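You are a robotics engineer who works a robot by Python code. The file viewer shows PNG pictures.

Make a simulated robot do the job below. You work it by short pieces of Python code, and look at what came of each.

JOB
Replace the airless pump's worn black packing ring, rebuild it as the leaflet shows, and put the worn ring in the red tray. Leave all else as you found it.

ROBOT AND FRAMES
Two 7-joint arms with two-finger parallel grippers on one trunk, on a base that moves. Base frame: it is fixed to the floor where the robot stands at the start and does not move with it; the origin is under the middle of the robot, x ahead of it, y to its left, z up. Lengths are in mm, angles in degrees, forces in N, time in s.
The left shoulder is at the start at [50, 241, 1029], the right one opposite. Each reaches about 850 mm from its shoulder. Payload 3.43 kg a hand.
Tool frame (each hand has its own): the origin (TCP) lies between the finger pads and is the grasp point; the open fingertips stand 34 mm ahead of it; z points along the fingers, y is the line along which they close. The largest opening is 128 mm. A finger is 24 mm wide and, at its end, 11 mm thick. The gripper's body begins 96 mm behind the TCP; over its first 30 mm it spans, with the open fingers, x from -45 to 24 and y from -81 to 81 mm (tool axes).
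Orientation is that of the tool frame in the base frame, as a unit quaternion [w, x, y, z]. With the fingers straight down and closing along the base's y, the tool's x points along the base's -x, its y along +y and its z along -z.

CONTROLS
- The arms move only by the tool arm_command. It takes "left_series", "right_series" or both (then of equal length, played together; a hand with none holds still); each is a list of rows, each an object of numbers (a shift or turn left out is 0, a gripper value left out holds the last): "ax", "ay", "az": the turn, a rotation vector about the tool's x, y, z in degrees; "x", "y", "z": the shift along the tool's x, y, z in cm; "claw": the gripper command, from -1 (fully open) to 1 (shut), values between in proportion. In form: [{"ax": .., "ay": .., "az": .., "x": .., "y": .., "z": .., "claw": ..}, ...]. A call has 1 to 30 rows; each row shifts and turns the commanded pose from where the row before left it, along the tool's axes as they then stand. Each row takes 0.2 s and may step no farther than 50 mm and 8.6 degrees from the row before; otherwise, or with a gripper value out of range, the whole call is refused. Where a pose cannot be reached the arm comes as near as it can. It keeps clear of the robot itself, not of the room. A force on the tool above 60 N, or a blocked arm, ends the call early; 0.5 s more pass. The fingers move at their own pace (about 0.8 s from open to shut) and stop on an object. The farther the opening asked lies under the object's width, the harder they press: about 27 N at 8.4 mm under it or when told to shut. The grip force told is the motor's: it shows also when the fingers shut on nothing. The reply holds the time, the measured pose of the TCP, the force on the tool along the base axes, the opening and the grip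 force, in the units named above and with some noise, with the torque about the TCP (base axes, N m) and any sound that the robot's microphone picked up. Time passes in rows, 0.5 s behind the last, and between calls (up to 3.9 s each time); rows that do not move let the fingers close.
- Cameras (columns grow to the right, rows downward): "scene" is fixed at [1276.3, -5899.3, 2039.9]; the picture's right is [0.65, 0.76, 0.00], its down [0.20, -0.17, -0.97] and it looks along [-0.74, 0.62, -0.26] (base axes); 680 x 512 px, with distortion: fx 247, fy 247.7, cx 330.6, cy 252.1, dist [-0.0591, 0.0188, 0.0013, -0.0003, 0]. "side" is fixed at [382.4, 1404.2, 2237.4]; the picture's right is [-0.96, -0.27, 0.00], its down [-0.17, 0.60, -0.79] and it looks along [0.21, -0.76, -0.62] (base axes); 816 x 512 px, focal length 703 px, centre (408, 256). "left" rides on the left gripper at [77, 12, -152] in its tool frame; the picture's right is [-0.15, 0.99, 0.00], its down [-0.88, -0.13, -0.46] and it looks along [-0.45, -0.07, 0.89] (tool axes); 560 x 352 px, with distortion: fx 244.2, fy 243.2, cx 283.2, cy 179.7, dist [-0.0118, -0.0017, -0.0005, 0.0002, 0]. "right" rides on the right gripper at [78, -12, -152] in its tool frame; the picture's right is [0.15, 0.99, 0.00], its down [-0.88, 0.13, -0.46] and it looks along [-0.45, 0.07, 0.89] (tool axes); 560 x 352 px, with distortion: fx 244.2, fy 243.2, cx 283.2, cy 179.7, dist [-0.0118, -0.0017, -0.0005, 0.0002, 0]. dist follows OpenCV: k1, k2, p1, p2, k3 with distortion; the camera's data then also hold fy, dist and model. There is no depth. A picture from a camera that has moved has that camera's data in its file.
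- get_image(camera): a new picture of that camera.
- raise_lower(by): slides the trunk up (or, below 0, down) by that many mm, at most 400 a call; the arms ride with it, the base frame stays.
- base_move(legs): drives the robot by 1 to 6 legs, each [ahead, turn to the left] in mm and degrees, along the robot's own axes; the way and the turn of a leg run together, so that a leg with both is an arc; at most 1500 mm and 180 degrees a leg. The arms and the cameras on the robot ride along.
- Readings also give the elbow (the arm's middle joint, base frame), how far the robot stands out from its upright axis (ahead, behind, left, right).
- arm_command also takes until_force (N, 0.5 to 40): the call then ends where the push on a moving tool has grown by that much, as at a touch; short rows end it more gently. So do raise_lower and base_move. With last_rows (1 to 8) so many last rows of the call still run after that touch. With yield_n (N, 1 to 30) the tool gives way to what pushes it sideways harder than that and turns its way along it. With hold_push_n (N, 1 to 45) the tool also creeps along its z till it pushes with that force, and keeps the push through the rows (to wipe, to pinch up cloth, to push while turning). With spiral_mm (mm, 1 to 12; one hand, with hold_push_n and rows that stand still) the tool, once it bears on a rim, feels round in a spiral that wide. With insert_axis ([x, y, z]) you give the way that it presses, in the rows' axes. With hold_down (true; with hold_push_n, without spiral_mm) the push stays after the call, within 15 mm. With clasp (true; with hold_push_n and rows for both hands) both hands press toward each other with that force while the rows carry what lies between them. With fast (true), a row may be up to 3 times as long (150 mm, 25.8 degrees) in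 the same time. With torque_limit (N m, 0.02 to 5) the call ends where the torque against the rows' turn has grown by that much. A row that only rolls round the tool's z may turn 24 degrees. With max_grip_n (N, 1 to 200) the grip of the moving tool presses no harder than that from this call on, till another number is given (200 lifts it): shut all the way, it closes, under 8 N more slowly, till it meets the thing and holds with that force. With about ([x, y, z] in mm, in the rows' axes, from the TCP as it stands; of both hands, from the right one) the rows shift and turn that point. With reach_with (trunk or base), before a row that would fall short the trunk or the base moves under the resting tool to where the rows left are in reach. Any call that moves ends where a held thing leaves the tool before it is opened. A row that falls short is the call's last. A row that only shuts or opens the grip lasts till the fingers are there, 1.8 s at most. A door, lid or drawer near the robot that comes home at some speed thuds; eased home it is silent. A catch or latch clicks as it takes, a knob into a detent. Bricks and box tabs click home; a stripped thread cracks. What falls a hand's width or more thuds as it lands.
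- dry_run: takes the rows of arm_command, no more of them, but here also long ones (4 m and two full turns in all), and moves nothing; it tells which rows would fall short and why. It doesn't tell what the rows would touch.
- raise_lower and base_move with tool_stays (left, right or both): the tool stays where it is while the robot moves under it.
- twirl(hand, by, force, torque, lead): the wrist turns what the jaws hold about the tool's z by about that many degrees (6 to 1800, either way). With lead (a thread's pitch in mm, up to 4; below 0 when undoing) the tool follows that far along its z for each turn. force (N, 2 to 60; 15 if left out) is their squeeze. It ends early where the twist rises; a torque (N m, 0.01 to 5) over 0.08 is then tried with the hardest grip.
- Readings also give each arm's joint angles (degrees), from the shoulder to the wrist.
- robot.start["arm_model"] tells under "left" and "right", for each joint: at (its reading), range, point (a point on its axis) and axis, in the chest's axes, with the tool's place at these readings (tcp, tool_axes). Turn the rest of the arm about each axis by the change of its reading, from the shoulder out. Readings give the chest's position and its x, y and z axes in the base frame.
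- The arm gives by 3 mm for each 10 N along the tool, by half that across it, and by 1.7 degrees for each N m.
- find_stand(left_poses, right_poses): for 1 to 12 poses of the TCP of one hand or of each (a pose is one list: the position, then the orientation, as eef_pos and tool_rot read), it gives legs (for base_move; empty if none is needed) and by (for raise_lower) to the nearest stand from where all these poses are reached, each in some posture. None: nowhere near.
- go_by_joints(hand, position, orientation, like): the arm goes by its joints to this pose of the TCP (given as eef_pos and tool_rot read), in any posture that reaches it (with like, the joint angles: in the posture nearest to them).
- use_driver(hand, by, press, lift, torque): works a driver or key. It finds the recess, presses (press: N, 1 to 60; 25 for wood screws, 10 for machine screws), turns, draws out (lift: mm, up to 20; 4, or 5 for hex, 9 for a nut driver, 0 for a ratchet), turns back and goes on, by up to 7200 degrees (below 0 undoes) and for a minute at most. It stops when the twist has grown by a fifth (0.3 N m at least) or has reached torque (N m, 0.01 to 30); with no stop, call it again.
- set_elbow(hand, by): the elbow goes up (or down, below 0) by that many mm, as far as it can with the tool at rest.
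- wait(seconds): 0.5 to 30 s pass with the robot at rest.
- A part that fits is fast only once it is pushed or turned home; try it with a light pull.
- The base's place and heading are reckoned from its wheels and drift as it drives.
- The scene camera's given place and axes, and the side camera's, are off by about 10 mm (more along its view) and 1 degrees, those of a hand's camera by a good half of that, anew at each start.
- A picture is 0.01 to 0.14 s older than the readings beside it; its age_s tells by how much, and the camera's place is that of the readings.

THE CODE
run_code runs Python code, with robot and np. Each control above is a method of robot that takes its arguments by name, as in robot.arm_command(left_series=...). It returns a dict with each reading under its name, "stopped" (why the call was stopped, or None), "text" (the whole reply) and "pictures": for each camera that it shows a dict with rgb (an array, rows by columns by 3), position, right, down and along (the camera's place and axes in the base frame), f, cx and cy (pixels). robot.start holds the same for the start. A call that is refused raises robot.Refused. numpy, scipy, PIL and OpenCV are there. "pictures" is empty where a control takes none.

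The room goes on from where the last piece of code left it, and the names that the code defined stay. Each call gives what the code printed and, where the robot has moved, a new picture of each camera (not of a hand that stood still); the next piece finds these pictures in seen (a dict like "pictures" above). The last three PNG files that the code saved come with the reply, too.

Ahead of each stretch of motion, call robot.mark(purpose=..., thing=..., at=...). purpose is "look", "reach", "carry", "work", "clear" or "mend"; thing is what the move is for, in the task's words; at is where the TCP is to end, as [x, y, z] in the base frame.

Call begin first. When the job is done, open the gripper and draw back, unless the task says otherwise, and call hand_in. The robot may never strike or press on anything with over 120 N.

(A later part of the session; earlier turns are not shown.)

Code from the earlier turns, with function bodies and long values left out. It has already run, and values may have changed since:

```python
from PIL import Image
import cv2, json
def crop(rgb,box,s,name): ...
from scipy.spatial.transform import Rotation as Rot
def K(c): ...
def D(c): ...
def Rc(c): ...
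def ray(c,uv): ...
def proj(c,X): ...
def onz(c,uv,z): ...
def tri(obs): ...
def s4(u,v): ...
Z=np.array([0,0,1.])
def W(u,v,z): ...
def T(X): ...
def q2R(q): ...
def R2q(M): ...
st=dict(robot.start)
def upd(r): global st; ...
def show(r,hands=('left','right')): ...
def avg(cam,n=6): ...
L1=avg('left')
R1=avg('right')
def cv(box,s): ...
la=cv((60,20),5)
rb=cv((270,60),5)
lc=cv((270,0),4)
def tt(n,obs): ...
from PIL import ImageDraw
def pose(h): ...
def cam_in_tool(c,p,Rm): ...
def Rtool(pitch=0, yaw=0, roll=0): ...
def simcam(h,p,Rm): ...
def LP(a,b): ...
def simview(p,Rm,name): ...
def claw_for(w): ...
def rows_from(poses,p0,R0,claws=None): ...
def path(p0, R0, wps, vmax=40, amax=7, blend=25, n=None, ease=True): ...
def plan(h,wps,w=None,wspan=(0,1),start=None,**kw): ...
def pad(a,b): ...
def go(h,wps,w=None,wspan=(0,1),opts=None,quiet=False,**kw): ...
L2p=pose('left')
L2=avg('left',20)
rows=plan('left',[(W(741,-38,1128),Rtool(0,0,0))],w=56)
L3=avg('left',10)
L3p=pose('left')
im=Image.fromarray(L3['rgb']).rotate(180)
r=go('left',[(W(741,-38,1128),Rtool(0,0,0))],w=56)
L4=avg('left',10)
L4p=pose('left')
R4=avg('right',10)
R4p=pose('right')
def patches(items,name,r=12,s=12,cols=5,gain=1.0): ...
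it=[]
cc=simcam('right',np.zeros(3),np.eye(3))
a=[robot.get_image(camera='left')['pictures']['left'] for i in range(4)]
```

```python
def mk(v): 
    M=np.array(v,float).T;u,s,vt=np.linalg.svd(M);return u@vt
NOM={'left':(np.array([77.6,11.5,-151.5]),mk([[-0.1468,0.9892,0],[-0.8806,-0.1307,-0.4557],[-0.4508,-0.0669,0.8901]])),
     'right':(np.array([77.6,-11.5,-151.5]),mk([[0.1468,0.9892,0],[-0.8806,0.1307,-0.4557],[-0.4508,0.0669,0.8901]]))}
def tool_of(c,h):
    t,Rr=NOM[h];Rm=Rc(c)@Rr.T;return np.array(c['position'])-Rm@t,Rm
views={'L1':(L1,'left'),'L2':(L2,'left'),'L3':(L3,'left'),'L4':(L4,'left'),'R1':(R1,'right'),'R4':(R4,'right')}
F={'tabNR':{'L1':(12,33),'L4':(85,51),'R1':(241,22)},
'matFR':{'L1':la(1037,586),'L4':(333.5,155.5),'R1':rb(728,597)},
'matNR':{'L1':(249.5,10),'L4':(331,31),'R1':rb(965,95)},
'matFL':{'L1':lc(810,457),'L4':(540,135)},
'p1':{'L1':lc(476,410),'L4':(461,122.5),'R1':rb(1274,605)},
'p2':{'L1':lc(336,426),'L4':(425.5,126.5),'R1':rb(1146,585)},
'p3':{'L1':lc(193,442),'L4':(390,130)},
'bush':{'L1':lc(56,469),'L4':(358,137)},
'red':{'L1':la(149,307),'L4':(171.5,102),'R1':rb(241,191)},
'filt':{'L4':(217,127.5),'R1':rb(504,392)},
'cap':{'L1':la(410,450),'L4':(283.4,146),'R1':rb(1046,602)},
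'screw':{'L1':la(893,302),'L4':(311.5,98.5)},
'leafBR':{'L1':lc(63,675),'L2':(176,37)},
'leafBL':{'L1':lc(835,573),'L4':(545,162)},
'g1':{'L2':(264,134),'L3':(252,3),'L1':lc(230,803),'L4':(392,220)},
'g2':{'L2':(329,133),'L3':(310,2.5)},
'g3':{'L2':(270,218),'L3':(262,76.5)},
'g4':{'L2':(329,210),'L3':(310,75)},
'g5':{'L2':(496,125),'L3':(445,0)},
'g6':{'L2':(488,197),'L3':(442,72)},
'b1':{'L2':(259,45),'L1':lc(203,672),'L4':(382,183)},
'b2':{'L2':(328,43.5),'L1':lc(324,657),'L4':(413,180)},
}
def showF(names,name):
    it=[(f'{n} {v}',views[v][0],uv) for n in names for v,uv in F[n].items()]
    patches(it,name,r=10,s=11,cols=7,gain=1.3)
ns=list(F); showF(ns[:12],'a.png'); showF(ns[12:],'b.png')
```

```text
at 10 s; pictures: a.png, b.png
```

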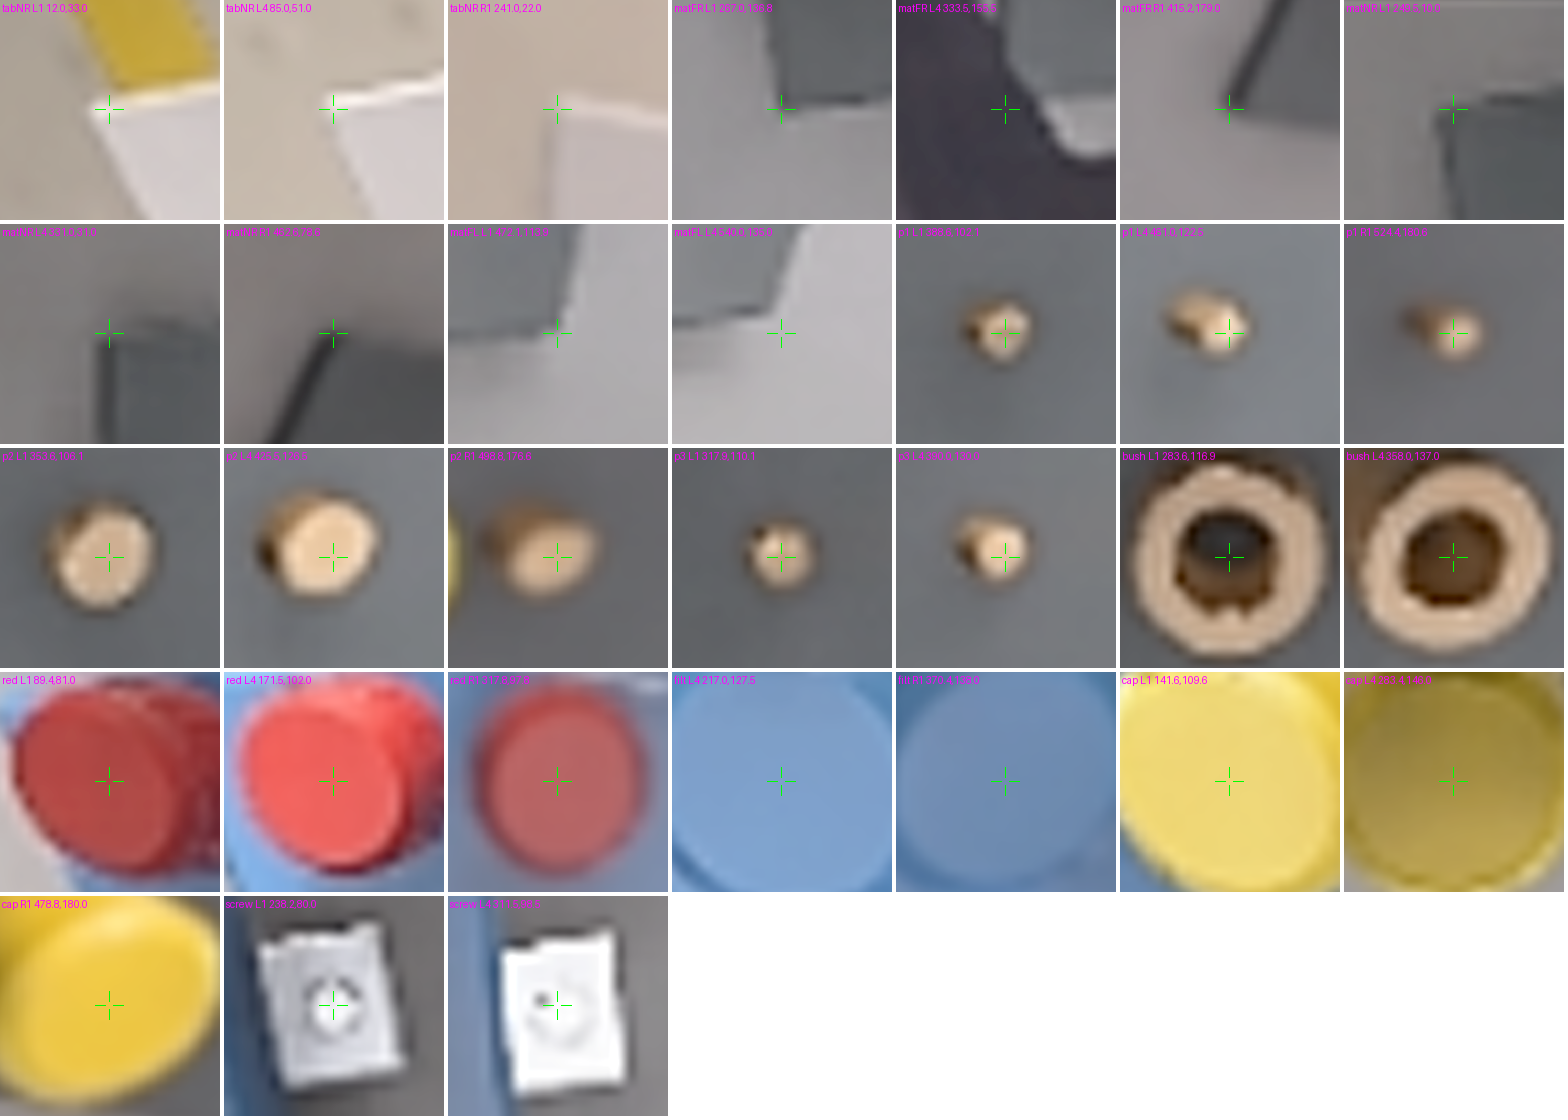

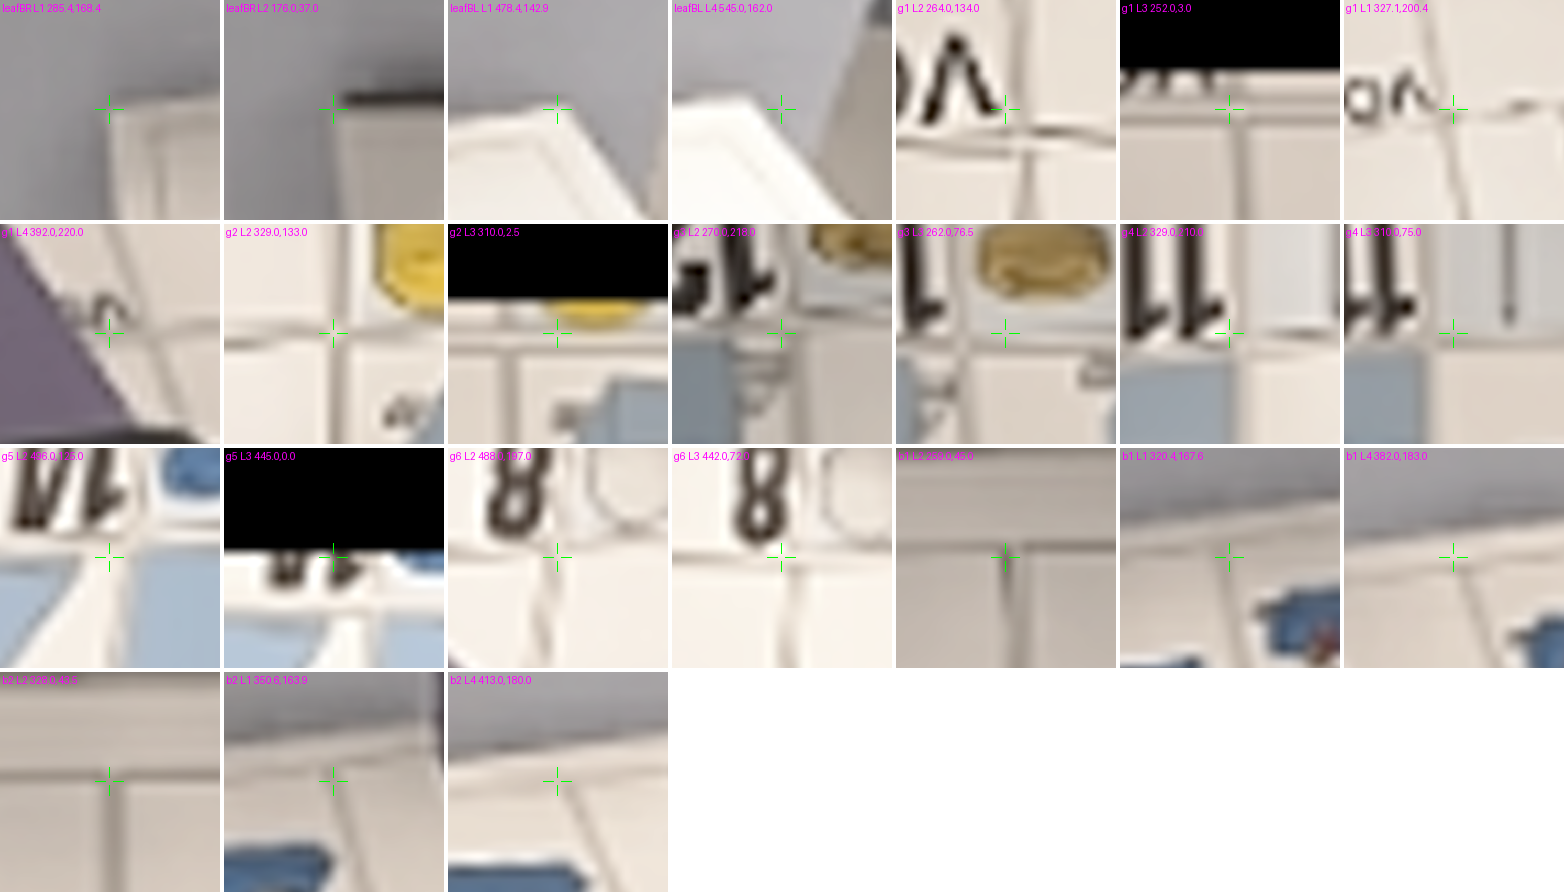

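```python
def adj(n,v,dx,dy,s=11): F[n][v]=(F[n][v][0]+dx/s,F[n][v][1]+dy/s)
for a in [('tabNR','L1',-18,0),('tabNR','L4',-3,-3),('tabNR','R1',-3,-12),('matFR','L1',2,1),('matFR','R1',10,3),('matNR','L1',-12,5),('matNR','L4',4,8),('matNR','R1',10,4),('matFL','L1',2,-1),('matFL','L4',-11,-20),
 ('p1','L1',-2,-1),('p1','L4',-7,-5),('p1','R1',4,0),('p2','L1',-3,0),('p2','L4',-4,-8),('p2','R1',-3,3),('p3','L1',1,1),('p3','L4',-3,-5),('bush','L1',0,4),('bush','L4',2,0),
 ('red','L1',-10,2),('red','L4',-11,4),('red','R1',3,6),('filt','L4',0,8),('cap','L1',-3,0),('cap','L4',-2,3),('screw','L1',-1,1),('screw','L4',4,3),
 ('leafBR','L1',1,-2),('leafBR','L2',2,-3),('leafBL','L1',6,-6),('leafBL','L4',-38,-18),('g1','L2',17,33),('g1','L3',10,4),('g1','L1',-10,6),('g1','L4',48,-2),('g2','L2',5,2),('g2','L3',-50,6),
 ('g3','L2',14,-4),('g3','L3',-37,10),('g4','L2',11,10),('g4','L3',-25,10),('g5','L2',22,-5),('g5','L3',30,48),('g6','L2',-2,-4),('g6','L3',15,2),('b1','L2',4,-10),('b1','L1',-8,-16),('b1','L4',3,9),('b2','L2',5,-5),('b2','L1',-6,-16),('b2','L4',5,-4)]: adj(*a)
del F['matFR']['L4']
FING={'left':[((1,-1,128.2),(203.8,157.6)),((1,1,128.2),(360.1,136.6)),((-1,-1,128.2),(211,181.9)),((-1,1,128.2),(360.3,161.7)),((1,-1,55.8),(246.1,151.8)),((1,1,55.8),(315.4,141.8)),((-1,-1,55.8),(251,176.4))],
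      'right':[((1,-1,128),(206.6,142.1)),((1,1,128),(361.6,163.4)),((-1,-1,128),(206.4,167.6)),((-1,1,128),(354.2,186.5))]}
from scipy.optimize import least_squares
CAL={'left':np.zeros(6),'right':np.zeros(6)}
def mount(h,x=None):
    x=CAL[h] if x is None else x; t,Rr=NOM[h]; return t+x[:3],Rr@Rot.from_rotvec(x[3:],degrees=True).as_matrix()
def camat(h,p,Rm,x=None,c=None):
    t,Rr=mount(h,x);M=Rm@Rr;c=dict(c if c is not None else (L1 if h=='left' else R1));c.update(position=p+Rm@t,right=M[:,0],down=M[:,1],along=M[:,2]);return c
def fix(c,h,x=None): return camat(h,*tool_of(c,h),x=x,c=c)
def BA(verbose=True):
    names=[n for n in F if len(F[n])>1]
    X0=np.array([tri([(fix(*views[v]),uv) for v,uv in F[n].items()])[0] for n in names])
    def res(z,det=False):
        cal={'left':z[:6],'right':z[6:12]};hw,dw,dz=z[12:15];X=z[15:].reshape(-1,3);out=[];lab=[]
        cs={v:fix(c,h,cal[h]) for v,(c,h) in views.items()}
        for n,x in zip(names,X):
            for v,uv in F[n].items(): out+=list((proj(cs[v],x)-uv)/0.4);lab.append((n,v))
        for h in FING:
            c=camat(h,np.zeros(3),np.eye(3),cal[h])
            for (sx,sy,w),uv in FING[h]: out+=list((proj(c,[sx*hw,sy*(w/2+dw),34+dz])-uv)/0.4);lab.append((h,sx,sy,w))
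        if det: return lab,np.array(out).reshape(-1,2)*0.4
        for h in cal: out+=list(cal[h][:3]/3.5)+list(cal[h][3:]/0.45)
        out+=[(hw-11.5)/1,dw/0.7,dz/0.7]
        return np.array(out)
    s=least_squares(res,np.r_[CAL['left'],CAL['right'],11.5,0,0,X0.ravel()],loss='soft_l1',f_scale=1.5)
    cov=np.linalg.inv(s.jac.T@s.jac);sd=np.sqrt(np.diag(cov))
    CAL['left']=s.x[:6];CAL['right']=s.x[6:12]
    XX={n:x for n,x in zip(names,s.x[15:].reshape(-1,3))}
    if verbose:
        with np.printoptions(precision=2):
            print(s.x[:15]);print(sd[:15])
        lab,rr=res(s.x,True);print('rms',np.sqrt((rr**2).mean()))
        for l,r_ in zip(lab,rr):
            if np.abs(r_).max()>0.8: print(l,r_)
        for i,n in enumerate(names): print(n,T(XX[n]),sd[15+3*i:18+3*i])
    return XX
XX=BA()
print(T(tool_of(L4,'left')[0]))
```

```text
[-1.06 -0.8  -5.29  0.41  0.37  0.13  7.86  0.42 -2.71 -0.84 -0.54  0.17 11.44  0.84  0.21]
[0.54 0.41 1.01 0.17 0.1  0.08 0.73 0.53 1.08 0.18 0.12 0.09 0.13 0.28 0.67]
rms 0.36793423298075917
('tabNR', 'L1') [ 0.2 -0.8]
('matNR', 'L1') [ 0.1 -1. ]
('p2', 'L4') [0.  0.8]
('cap', 'L1') [ 0.1 -0.8]
('screw', 'L1') [ 0.1 -0.9]
('screw', 'L4') [-0.1  0.9]
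('g1', 'L1') [ 0.7 -0.9]
('b2', 'L1') [ 0.9 -0.6]
('left', 1, 1, 128.2) [-0.  -0.9]
tabNR [ 600.2 -370.6  797.5] [1.2 1.2 2.8]
matFR [858.4  53.  810.2] [1.5 0.9 2.3]
matNR [636.6  60.8 807.9] [1.2 0.8 2.1]
matFL [871.6 468.  811.5] [3.1 2.9 4.2]
p1 [821.4 295.5 821.4] [1.8 1.4 2.7]
p2 [819.8 228.5 821.9] [1.6 1.1 2.5]
p3 [817.1 160.9 821.1] [1.8 1.  3.8]
bush [815.7  93.8 843.3] [1.6 0.8 3.5]
red [ 702.2 -218.1  867.6] [1.  0.8 1.9]
filt [ 740.2 -133.4  936. ] [0.9 0.6 1.7]
cap [ 740.4  -38.3 1056.7] [0.5 0.4 1. ]
screw [741.3  18.3 805.6] [1.5 1.  4. ]
leafBR [941.   79.5 798.2] [2.1 1.6 2.6]
leafBL [937.2 496.3 808.6] [3.8 3.1 4.5]
g1 [983.1 155.8 886.9] [1.7 0.6 1. ]
g2 [982.5 222.8 887.6] [1.9 0.5 1.1]
g3 [1024.9  155.6  963.8] [1.6 0.7 0.7]
g4 [1027.4  222.6  962.5] [1.7 0.5 0.7]
g5 [982.3 420.5 890.5] [2.1 0.9 1. ]
g6 [1027.3  422.6  965. ] [2.1 0.9 0.8]
b1 [943.  156.3 807.8] [2.2 0.7 2.1]
b2 [942.5 224.  809.2] [3.2 0.6 2.9]
[ 739.9  -39.2 1127. ]
at 10 s; pictures: none, as the robot has not moved
```

```python
def overlay(c,circs,box,s,gain=1.0,pts=()):
    A=np.array([[1/s,0,box[0]+0.5/s-0.5],[0,1/s,box[1]+0.5/s-0.5]])
    p=cv2.warpAffine(c['rgb'],A,(int((box[2]-box[0])*s),int((box[3]-box[1])*s)),flags=cv2.INTER_CUBIC|cv2.WARP_INVERSE_MAP)
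    p=(255*(p/255.)**(1/gain)).astype(np.uint8);im=Image.fromarray(p);d=ImageDraw.Draw(im)
    f=lambda uv:((uv[0]-box[0]+0.5)*s-0.5,(uv[1]-box[1]+0.5)*s-0.5)
    for cc in circs:
        u,v,z,r=cc[:4];col=cc[4] if len(cc)>4 else (0,255,0)
        for uv in proj(c,[W(u+r*np.cos(a),v+r*np.sin(a),z) for a in np.linspace(0,2*np.pi,48,endpoint=False)]):
            x,y=f(uv);d.ellipse([x-1,y-1,x+1,y+1],fill=col)
    for X in pts:
        x,y=f(proj(c,X));d.line([x-6,y,x+6,y],fill=(255,0,255));d.line([x,y-6,x,y+6],fill=(255,0,255))
    return im
def hcat(ims,name):
    sh=Image.new('RGB',(sum(i.width+4 for i in ims),max(i.height for i in ims)),'white');x=0
    for i in ims: sh.paste(i,(x,0));x+=i.width+4
    sh.save(name)
u0,v0=740.4,-38.3
cs=[(u0,v0,1055,12),(u0,v0,1030,12),(u0,v0,1005,25,'red'),(u0,v0,1005,8,'red'),(u0,v0,920,25,'red'),(u0,v0,840,25,'cyan')]
hcat([overlay(fix(L1,'left'),cs,(122,62,232,132),9,1.5),overlay(fix(L4,'left'),cs,(253,85,315,165),9,1.5)],'a.png')
hcat([overlay(fix(R1,'right'),cs,(385,110,500,195),9,1.5)],'b.png')
```

```text
at 10 s; pictures: a.png, b.png
```

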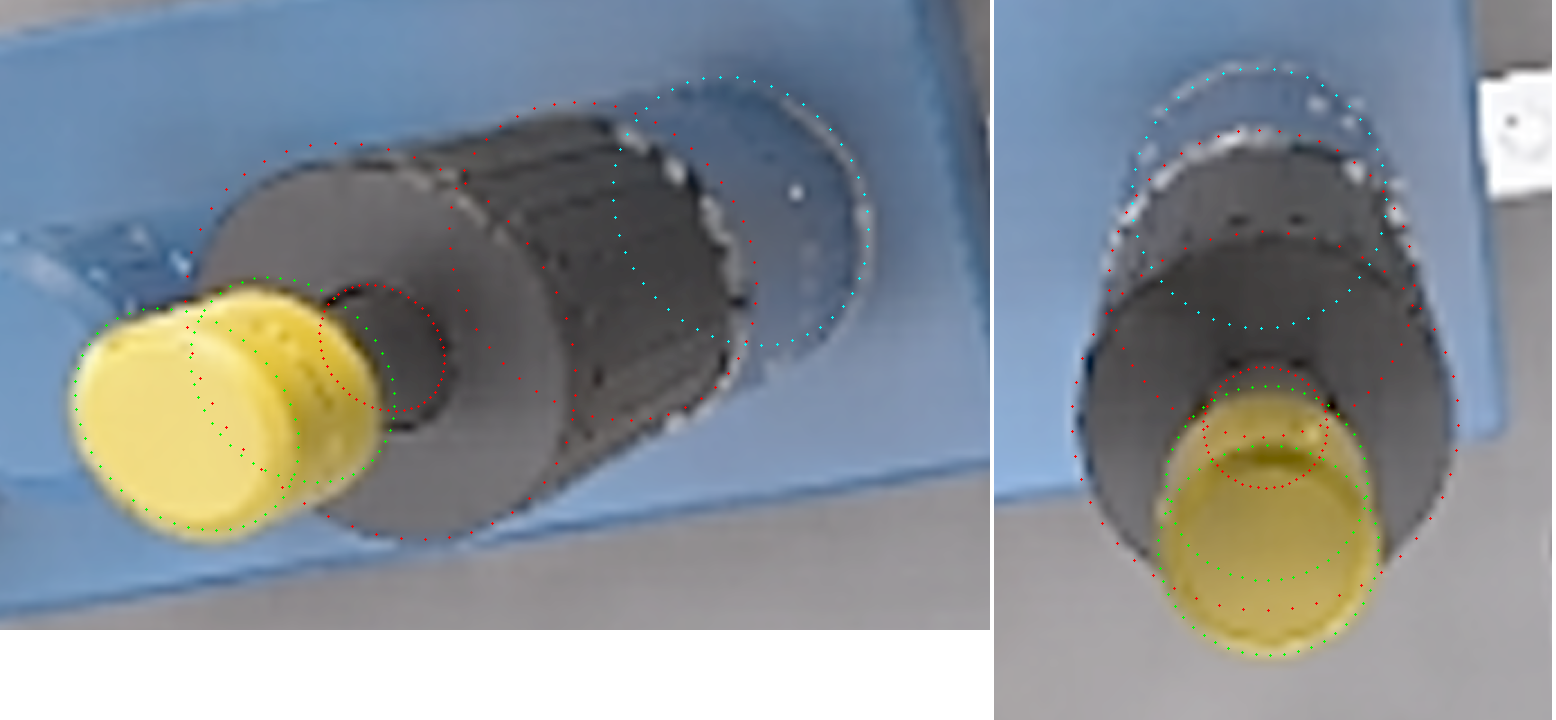

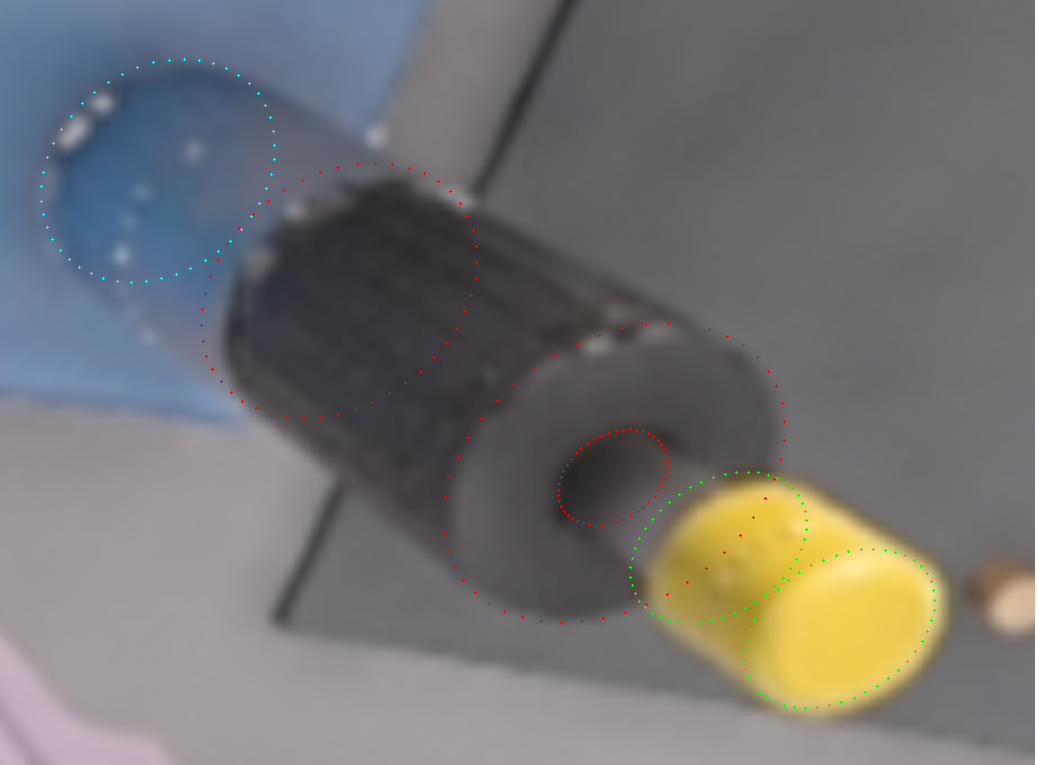

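```python
def pose(h):
    return tool_of(robot.get_image(camera=h)['pictures'][h],h)
def snap(h,n=8): return fix(avg(h,n),h)
def show(r,hands=('left','right')):
    upd(r)
    print('t',r.get('t'),'stopped:',r.get('stopped'))
    for h in hands:
        if h+'_eef_pos' in r:
            p,Rm=pose(h); e=Rot.from_matrix(Rtool().T@Rm).as_rotvec(degrees=True)
            print(h,'T',T(p),'rv',e,'F',T(r[h+'_wrist_force']),'tq(x100)',T(r[h+'_ft_torque'])*100,'w',r[h+'_grip_width'],'gf',r[h+'_grasp_force'],'J',r[h+'_joint angles'])
    known=set(robot.start.keys())
    for k in r:
        if k not in known: print('  ',k,':',r[k])
def go(h,wps,w=None,wspan=(0,1),opts=None,tail=(),**kw):
    rows=plan(h,wps,w,wspan,**kw)+list(tail)
    r=robot.arm_command(**{h+'_series':rows},**(opts or {}))
    show(r,(h,)); return r
def mark(purpose,thing,uvz): robot.mark(purpose=purpose,thing=thing,at=[float(x) for x in W(*uvz)])
AX=np.array([740.8,-38.3])
RD=Rtool()
mark('reach','yellow cap of the pump',(*AX,1070))
r=go('left',[(W(*AX,1070),RD)],w=40,vmax=22)
L5=snap('left');R5=snap('right')
cs=[(*AX,1055,12),(*AX,1033,12),(*AX,1005,24,'red')]
hcat([overlay(L5,cs,(240,110,330,220),8,1.6),overlay(R5,cs,(420,120,530,230),8,1.6)],'a.png')
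```

```text
t 12.0 stopped: None
left T [ 740.8  -36.9 1070.5] rv [-0.1 -0.2 -0.2] F [-0.  -0.2  1.3] tq(x100) [-1.  5.  4.] w 39.7 gf 0.0 J [114.8, -6.5, -100.7, 79.8, -63.4, 82.0, -97.6]
   left joints allow a turn about the tool's z of : [80.0, -140.0]
at 12 s; pictures: scene, left, side, a.png
```

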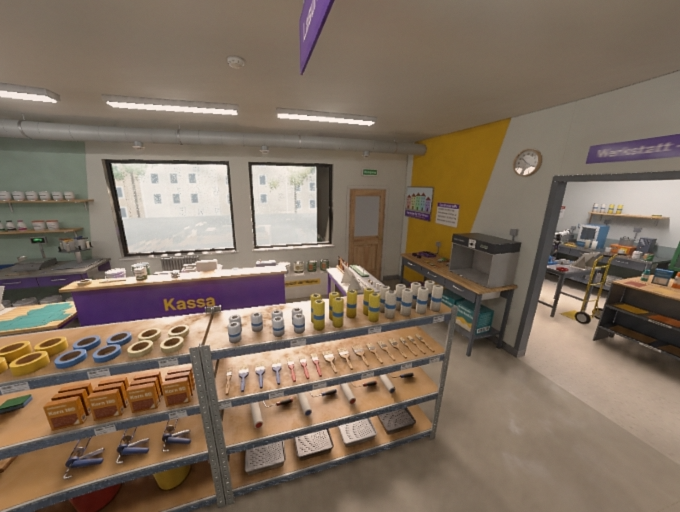

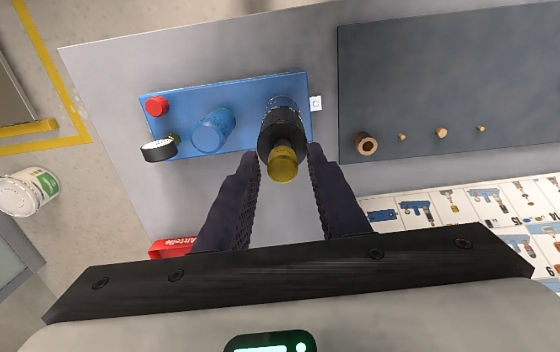

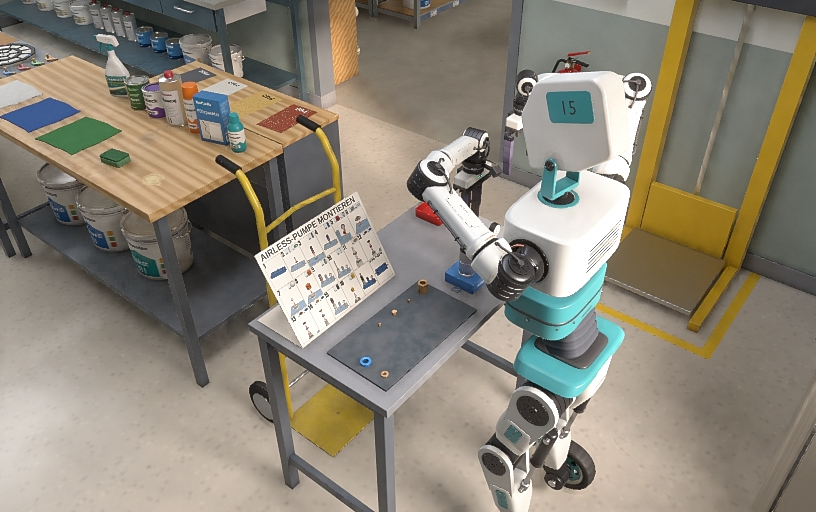

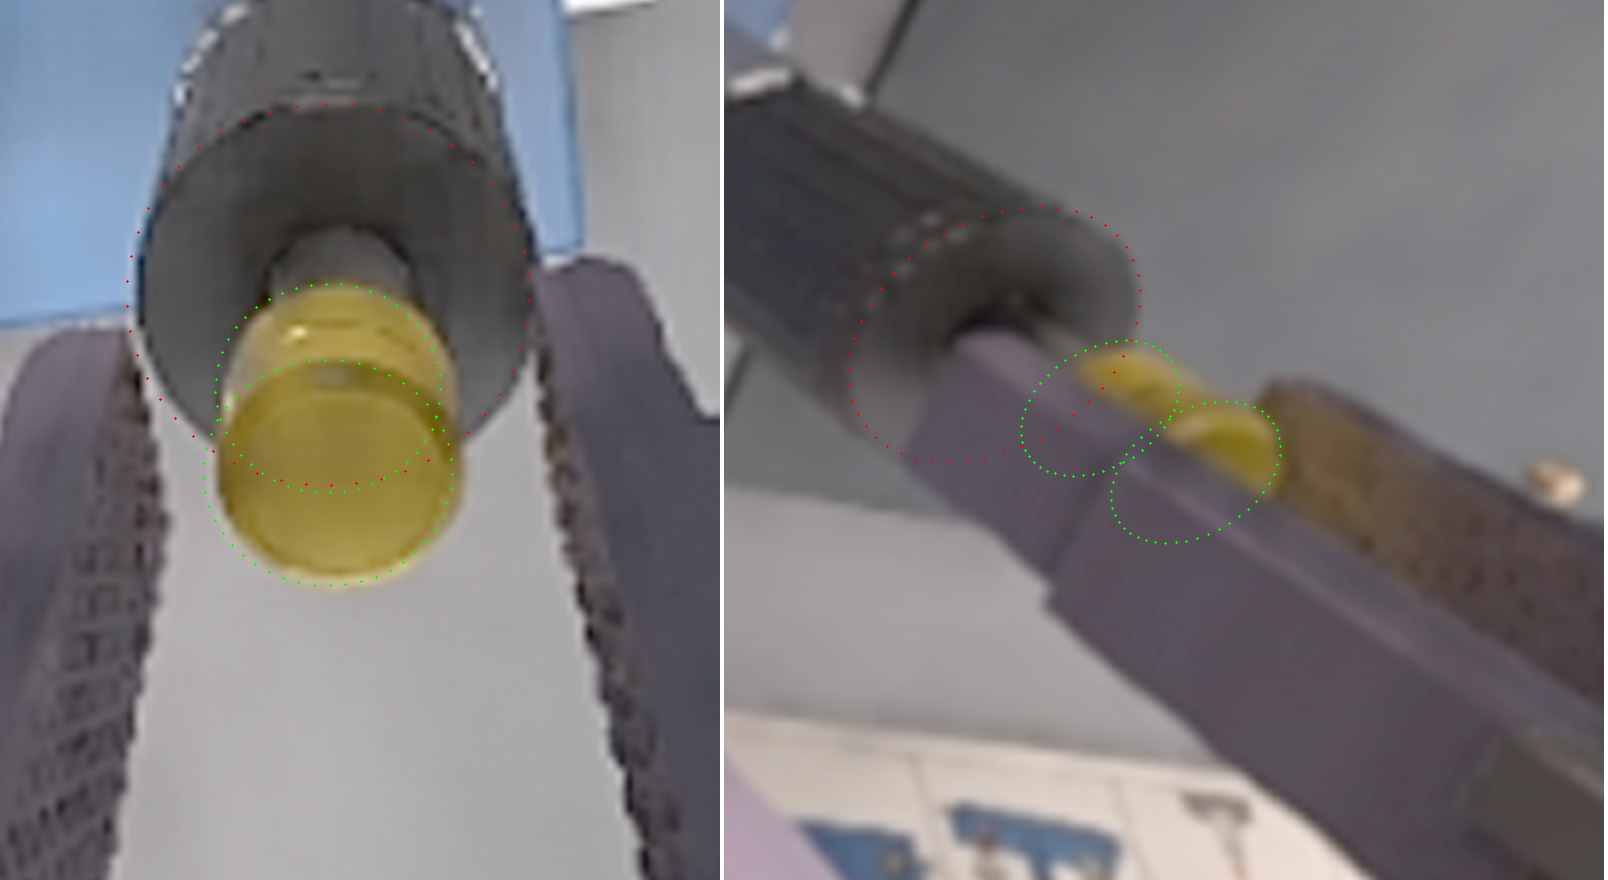

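```python
g=robot.get_image(camera='left'); print(g.keys(), g['text'])
print('reading',T(st['left_eef_pos']))
print('seen',T(tool_of(seen['left'],'left')[0]),'now',T(pose('left')[0]))
for i in range(3):
    r=robot.wait(seconds=0.5); print(T(r['left_eef_pos']),T(pose('left')[0]),T(r['right_eef_pos']),T(pose('right')[0]),r['t'])
```

```text
dict_keys(['stopped', 'text', 'taken', 'pictures']) taken
reading [ 740.8  -39.2 1069.2]
seen [ 740.8  -36.9 1070.5] now [ 740.8  -36.9 1070.5]
[ 740.9  -39.4 1069.4] [ 740.9  -37.1 1070.6] [ 723.7 -275.1 1158.9] [ 724.  -275.4 1158.6] 12.5
[ 740.9  -39.4 1069.5] [ 740.9  -37.1 1070.7] [ 723.7 -275.1 1158.9] [ 724.  -275.4 1158.6] 13.0
[ 740.9  -39.4 1069.5] [ 740.9  -37.1 1070.7] [ 723.7 -275.1 1158.9] [ 724.  -275.4 1158.6] 13.5
at 14 s; pictures: scene, side
```

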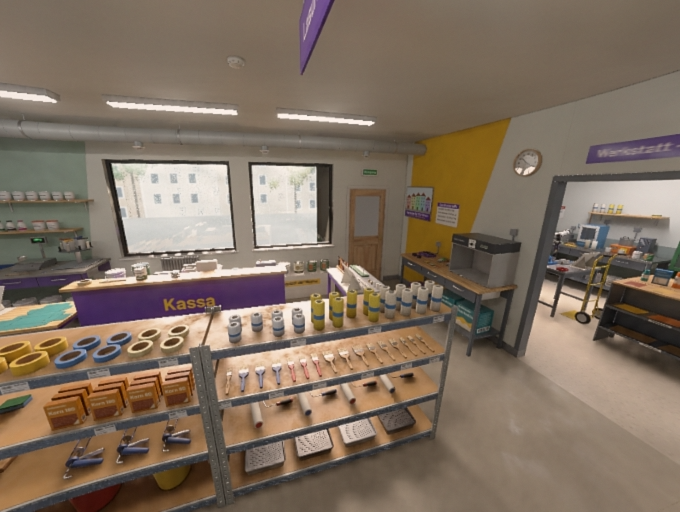

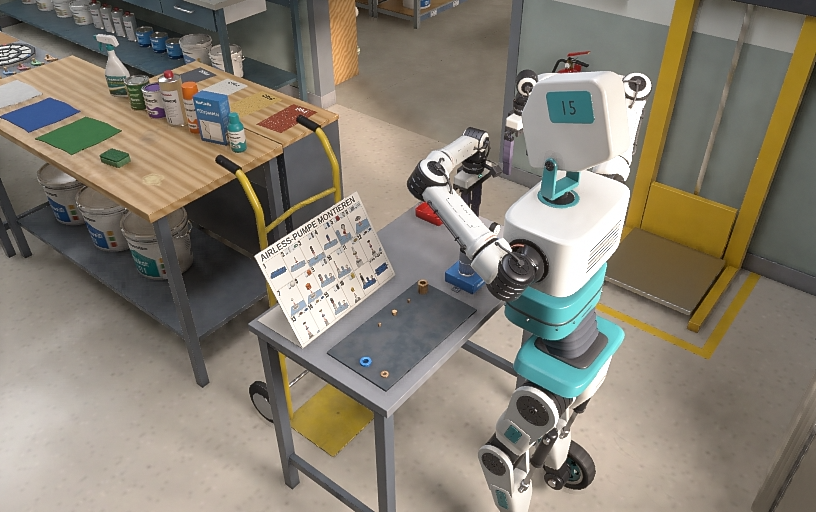

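```python
def meas(h):
    p1,R1_=np.array(st[h+'_eef_pos'],float),q2R(st[h+'_tool_rot']);p2,R2_=tool_of(robot.get_image(camera=h)['pictures'][h],h)
    return (p1+p2)/2,Rot.from_matrix([R1_,R2_]).mean().as_matrix()
EST={}
def reinit(h): p,Rm=meas(h);EST[h]=[p,Rm,0.25]
def fuse(h,p,Rm,q=0.08):
    pm,Rmm=meas(h);var=EST[h][2]+q;k=var/(var+0.25)
    if np.linalg.norm(pm-p)>3: k=1;print('  (estimate reset, off by',T(pm-p),')')
    EST[h]=[p+k*(pm-p),Rm@Rot.from_rotvec(k*Rot.from_matrix(Rm.T@Rmm).as_rotvec()).as_matrix(),max(var*(1-k),0.25 if k==1 else 0)]
def pose(h): return EST[h][0].copy(),EST[h][1].copy()
def integ(p,Rm,rows):
    for r in rows:
        p=p+Rm@np.array([r.get(k,0) for k in 'xyz'])*10;Rm=Rm@Rot.from_rotvec([r.get(k,0) for k in('ax','ay','az')],degrees=True).as_matrix()
    return p,Rm
def cmd(left=None,right=None,**opts):
    ser={h:rw for h,rw in(('left',left),('right',right)) if rw}
    r=robot.arm_command(**{h+'_series':rw for h,rw in ser.items()},**opts);upd(r)
    for h,rw in ser.items():
        if r.get('stopped') or any(k in opts for k in('hold_push_n','yield_n','about')): reinit(h)
        else:
            p,Rm=integ(*pose(h),rw);d=np.linalg.norm(p-pose(h)[0]);fuse(h,p,Rm,q=0.03+min(d/400,0.3))
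    show(r,tuple(ser));return r
def go(h,wps,w=None,wspan=(0,1),opts=None,tail=(),**kw):
    return cmd(**{h:plan(h,wps,w,wspan,**kw)+list(tail)},**(opts or {}))
def snap(h,n=8): c=avg(h,n);return camat(h,*pose(h),c=c)
reinit('left');reinit('right');EST['left'][0]=W(740.9,-38.3,1070.2);EST['left'][2]=0.12
STILL=dict(x=0.0)
mark('work','yellow cap of the pump',(*AX,1085))
r=cmd(left=[dict(claw=1.0),STILL,STILL,STILL])
L6=snap('left')
r=cmd(left=[dict(z=-0.15)]*10,until_force=16)
print(r['text'])
L7=snap('left');R7=snap('right')
hcat([overlay(L6,cs,(250,110,320,210),7,1.6),overlay(L7,cs,(250,110,320,210),7,1.6),overlay(R7,cs,(430,130,520,220),7,1.6)],'a.png')
```

```text
t 14.9 stopped: None
left T [ 740.9  -38.3 1070.2] rv [-0.1 -0.3 -0.1] F [-0.6  0.5 -0.8] tq(x100) [-1.5 -1.7  0. ] w 22.9 gf 27.4 J [114.8, -6.5, -100.7, 79.8, -63.4, 82.0, -97.6]
   left_mean force : [0.14, 0.07, -0.15]
   right_mean force : [0.03, 0.04, -0.13]
   left joints allow a turn about the tool's z of : [80.0, -140.0]
t 17.4 stopped: None
left T [ 740.5  -38.4 1085.3] rv [-0.  -0.3 -0.1] F [ 0.  -0.1 -2.3] tq(x100) [2.8 1.2 4. ] w 22.9 gf 26.8 J [115.9, -6.4, -99.5, 78.9, -62.5, 83.7, -98.0]
   left joints allow a turn about the tool's z of : [80.0, -150.0]
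t: 17.4
left_eef_pos: [666.7, -323.2, 1084.4]
left_tool_rot: [0.003, 0.198, 0.98, 0.0]
left_wrist_force: [0.0, -0.1, -2.3]
left_ft_torque: [0.03, 0.0, 0.04]
left_grip_width: 22.9
left_grasp_force: 26.8
left_joint angles: [115.9, -6.4, -99.5, 78.9, -62.5, 83.7, -98.0]
left_elbow: [724.3, -29.2, 1345.9]
right_eef_pos: [559.7, -535.1, 1158.8]
right_tool_rot: [0.0, 0.201, 0.98, 0.0]
right_wrist_force: [1.0, 0.8, -0.3]
right_ft_torque: [0.01, 0.01, 0.01]
right_grip_width: 128.0
right_grasp_force: 0.1
right_joint angles: [-14.2, 124.6, 29.3, 109.5, -54.7, 89.0, -147.6]
right_elbow: [259.1, -567.7, 1386.8]
left joints allow a turn about the tool's z of: [80.0, -150.0]
trunk travel left (down, up): [-385.0, 16.0]
robot x, y, heading: [352.0, -73.8, -23.0]
stands out: [434.0, 280.0, 297.0, 565.0]
chest position: [350.5, -72.8, 1213.8]
chest axes: [[0.9192, -0.3939, -0.0002], [0.3939, 0.9192, 0.0001], [0.0002, -0.0002, 1.0]]
at 17 s; pictures: scene, left, side, a.png
```

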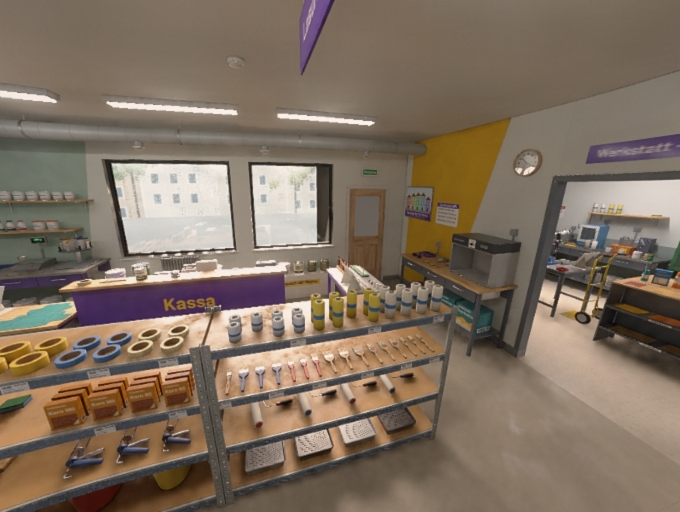

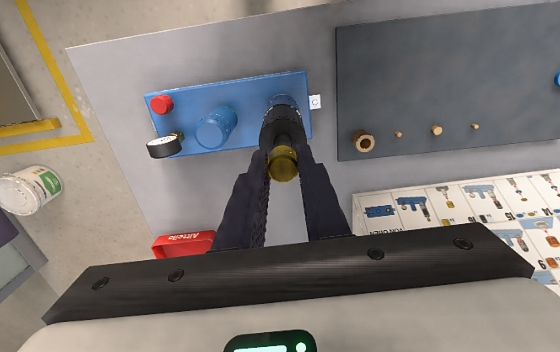

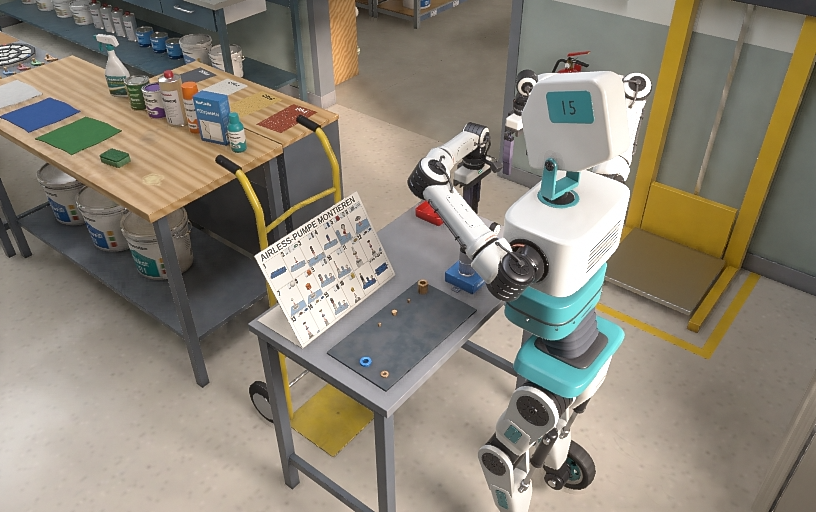

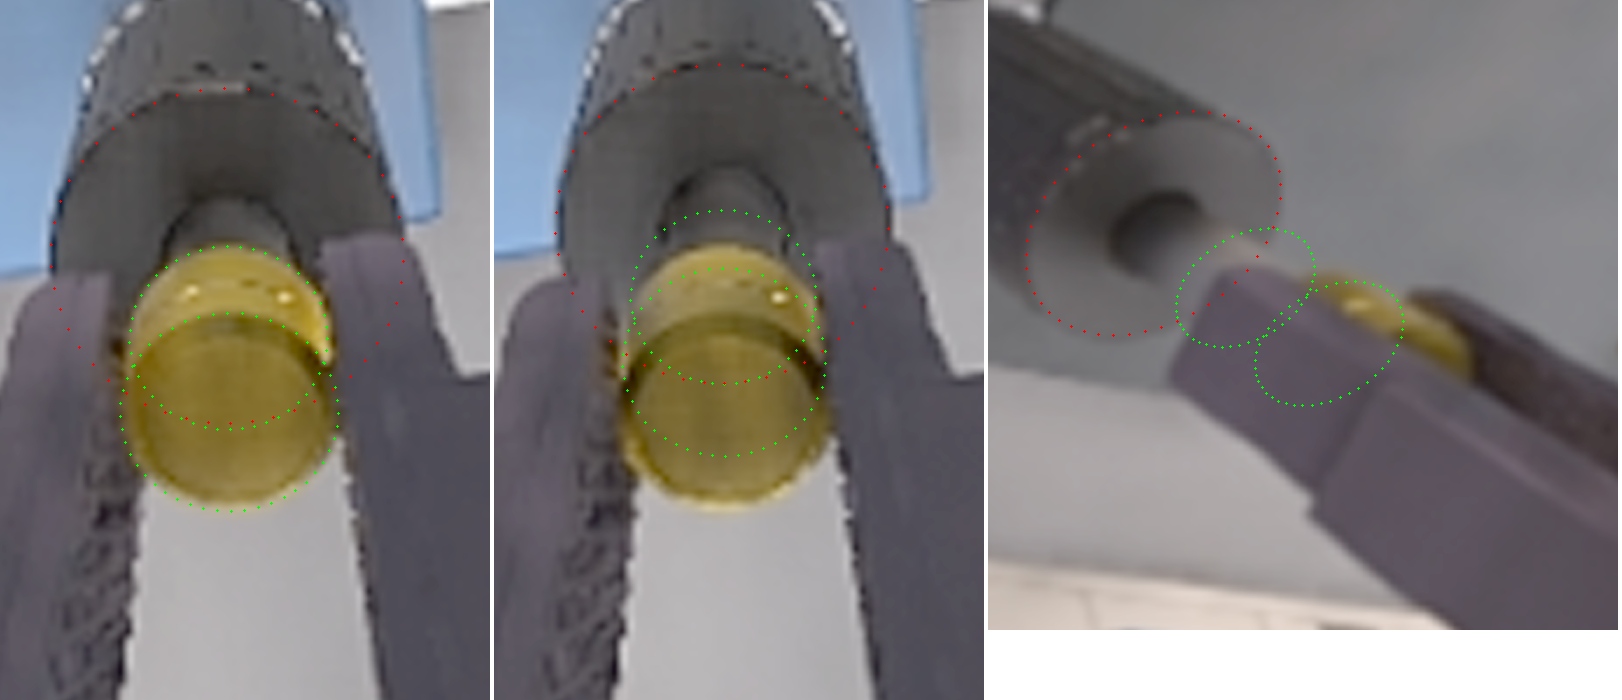

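```python
r=robot.wait(seconds=1.0);show(r)
R7=snap('right',20);L7=snap('left',20);S7=avg('side',10)
hcat([overlay(L7,[],(260,120,305,185),14,2.2),overlay(R7,[],(440,145,505,195),14,2.0)],'a.png')
```

```text
t 18.4 stopped: None
left T [ 740.5  -38.4 1085.3] rv [-0.  -0.3 -0.1] F [-0.1 -0.3 -2. ] tq(x100) [-1.5 -1.7 -2. ] w 22.9 gf 27.4 J [115.9, -6.4, -99.5, 78.9, -62.5, 83.7, -98.0]
right T [ 723.8 -275.2 1158.8] rv [0.  0.  0.3] F [-0.3  0.2 -0.3] tq(x100) [3.2 0.2 0. ] w 128.0 gf 0.0 J [-14.2, 124.6, 29.3, 109.5, -54.7, 89.0, -147.6]
   left_mean force : [-0.11, -0.11, -2.27]
   right_mean force : [-0.11, 0.16, 0.1]
at 18 s; pictures: scene, side, a.png
```

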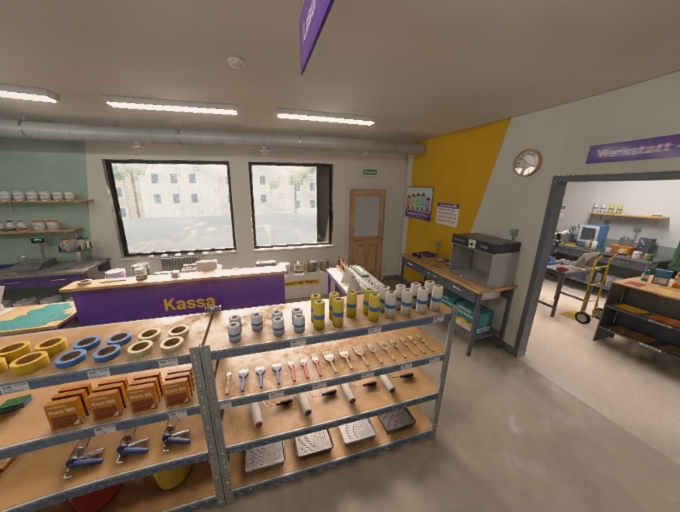

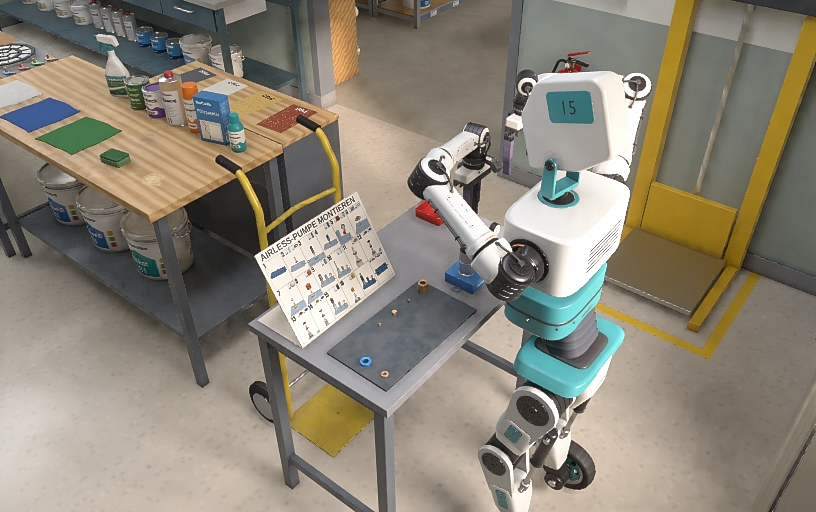

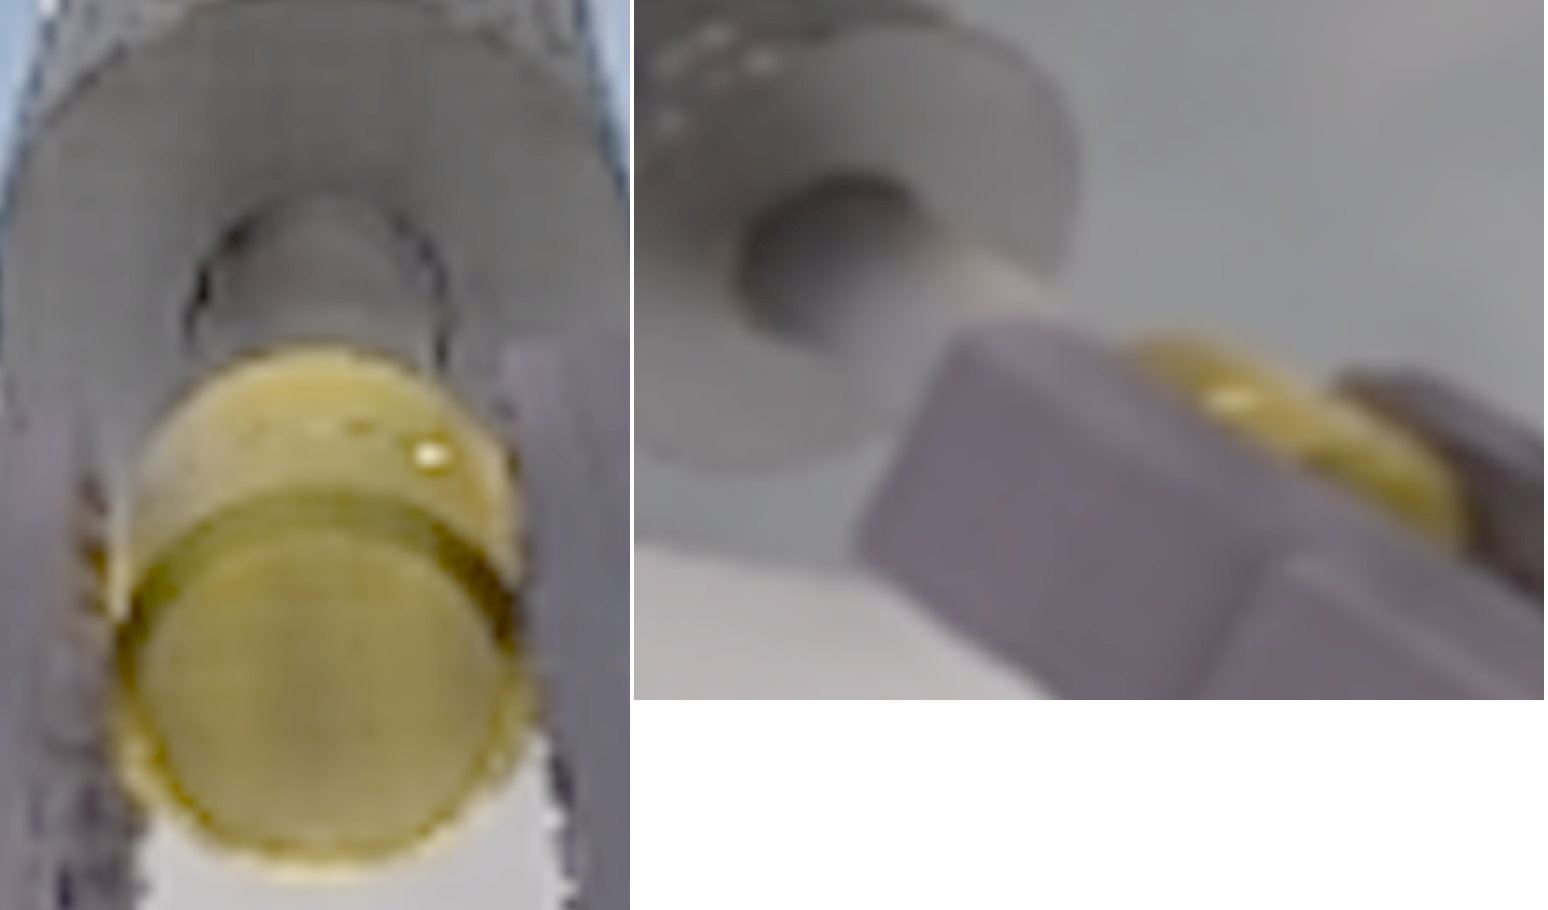

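```python
c0=camat('left',np.zeros(3),np.eye(3),c=L2)
def ony(c,uv,y):
    o,d=ray(c,uv);return o+d*(y-o[1])/d[1]
im=overlay(camat('left',np.zeros(3),np.eye(3),c=L1),[],(80,140,230,280),7,1.6,pts=[[x,-64.9,z] for x in(-12,12) for z in(34,20,0,-20,-40,-60,-80)]+[[12,-75,z] for z in(34,20,10)]+[[12,-81,z] for z in (0,-20,-40,-60)])
im.save('a.png')
print('gauge',T(tri([(fix(L4,'left'),(175,141)),(fix(R1,'right'),(314,136)),(fix(L1,'left'),(94,121))])[0]))
for yaw in (45,60,75,90):
    Rg=Rtool(90,yaw,0);pg=W(*AX,1033)-Rg[:,2]*22
    rows=plan('right',[(pg-Rg[:,2]*90+Z*10,Rg),(pg,Rg)])
    print(yaw,len(rows),robot.dry_run(right_series=rows)['text'])
```

```text
gauge [ 760.9 -217.4  898.3]
45 18 right hand would fall short: row 7, 8, 9, 10, 11, 12, 13, 14, 15 (row 7: joint 4 at its end (1 is at the shoulder); short by 9.0 mm and 4.0 degrees; another posture of the arm reaches the last pose; with reach_with the robot looks for a place from which the rows are in reach)
60 19 right hand would fall short: row 10, 11, 12, 13, 14, 15, 16 (row 10: joint 4, 7 at its end (1 is at the shoulder); short by 9.0 mm and 5.0 degrees; another posture of the arm reaches the last pose; with reach_with the robot looks for a place from which the rows are in reach)
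75 20 right hand would fall short: row 10, 11, 12, 13, 14, 15, 16, 17, 18, 19, 20 (row 10: joint 7 at its end (1 is at the shoulder); short by 9.0 mm and 6.0 degrees; another posture of the arm reaches the last pose; with reach_with the robot looks for a place from which the rows are in reach)
90 21 right hand would fall short: row 9, 10, 11, 12, 13, 14, 15, 16, 17, 18, 19, 20, 21 (row 9: joint 6, 7 at its end (1 is at the shoulder); short by 5.0 mm and 3.0 degrees; another posture of the arm reaches the last pose; with reach_with the robot looks for a place from which the rows are in reach)
at 18 s; pictures: scene, side, a.png
```

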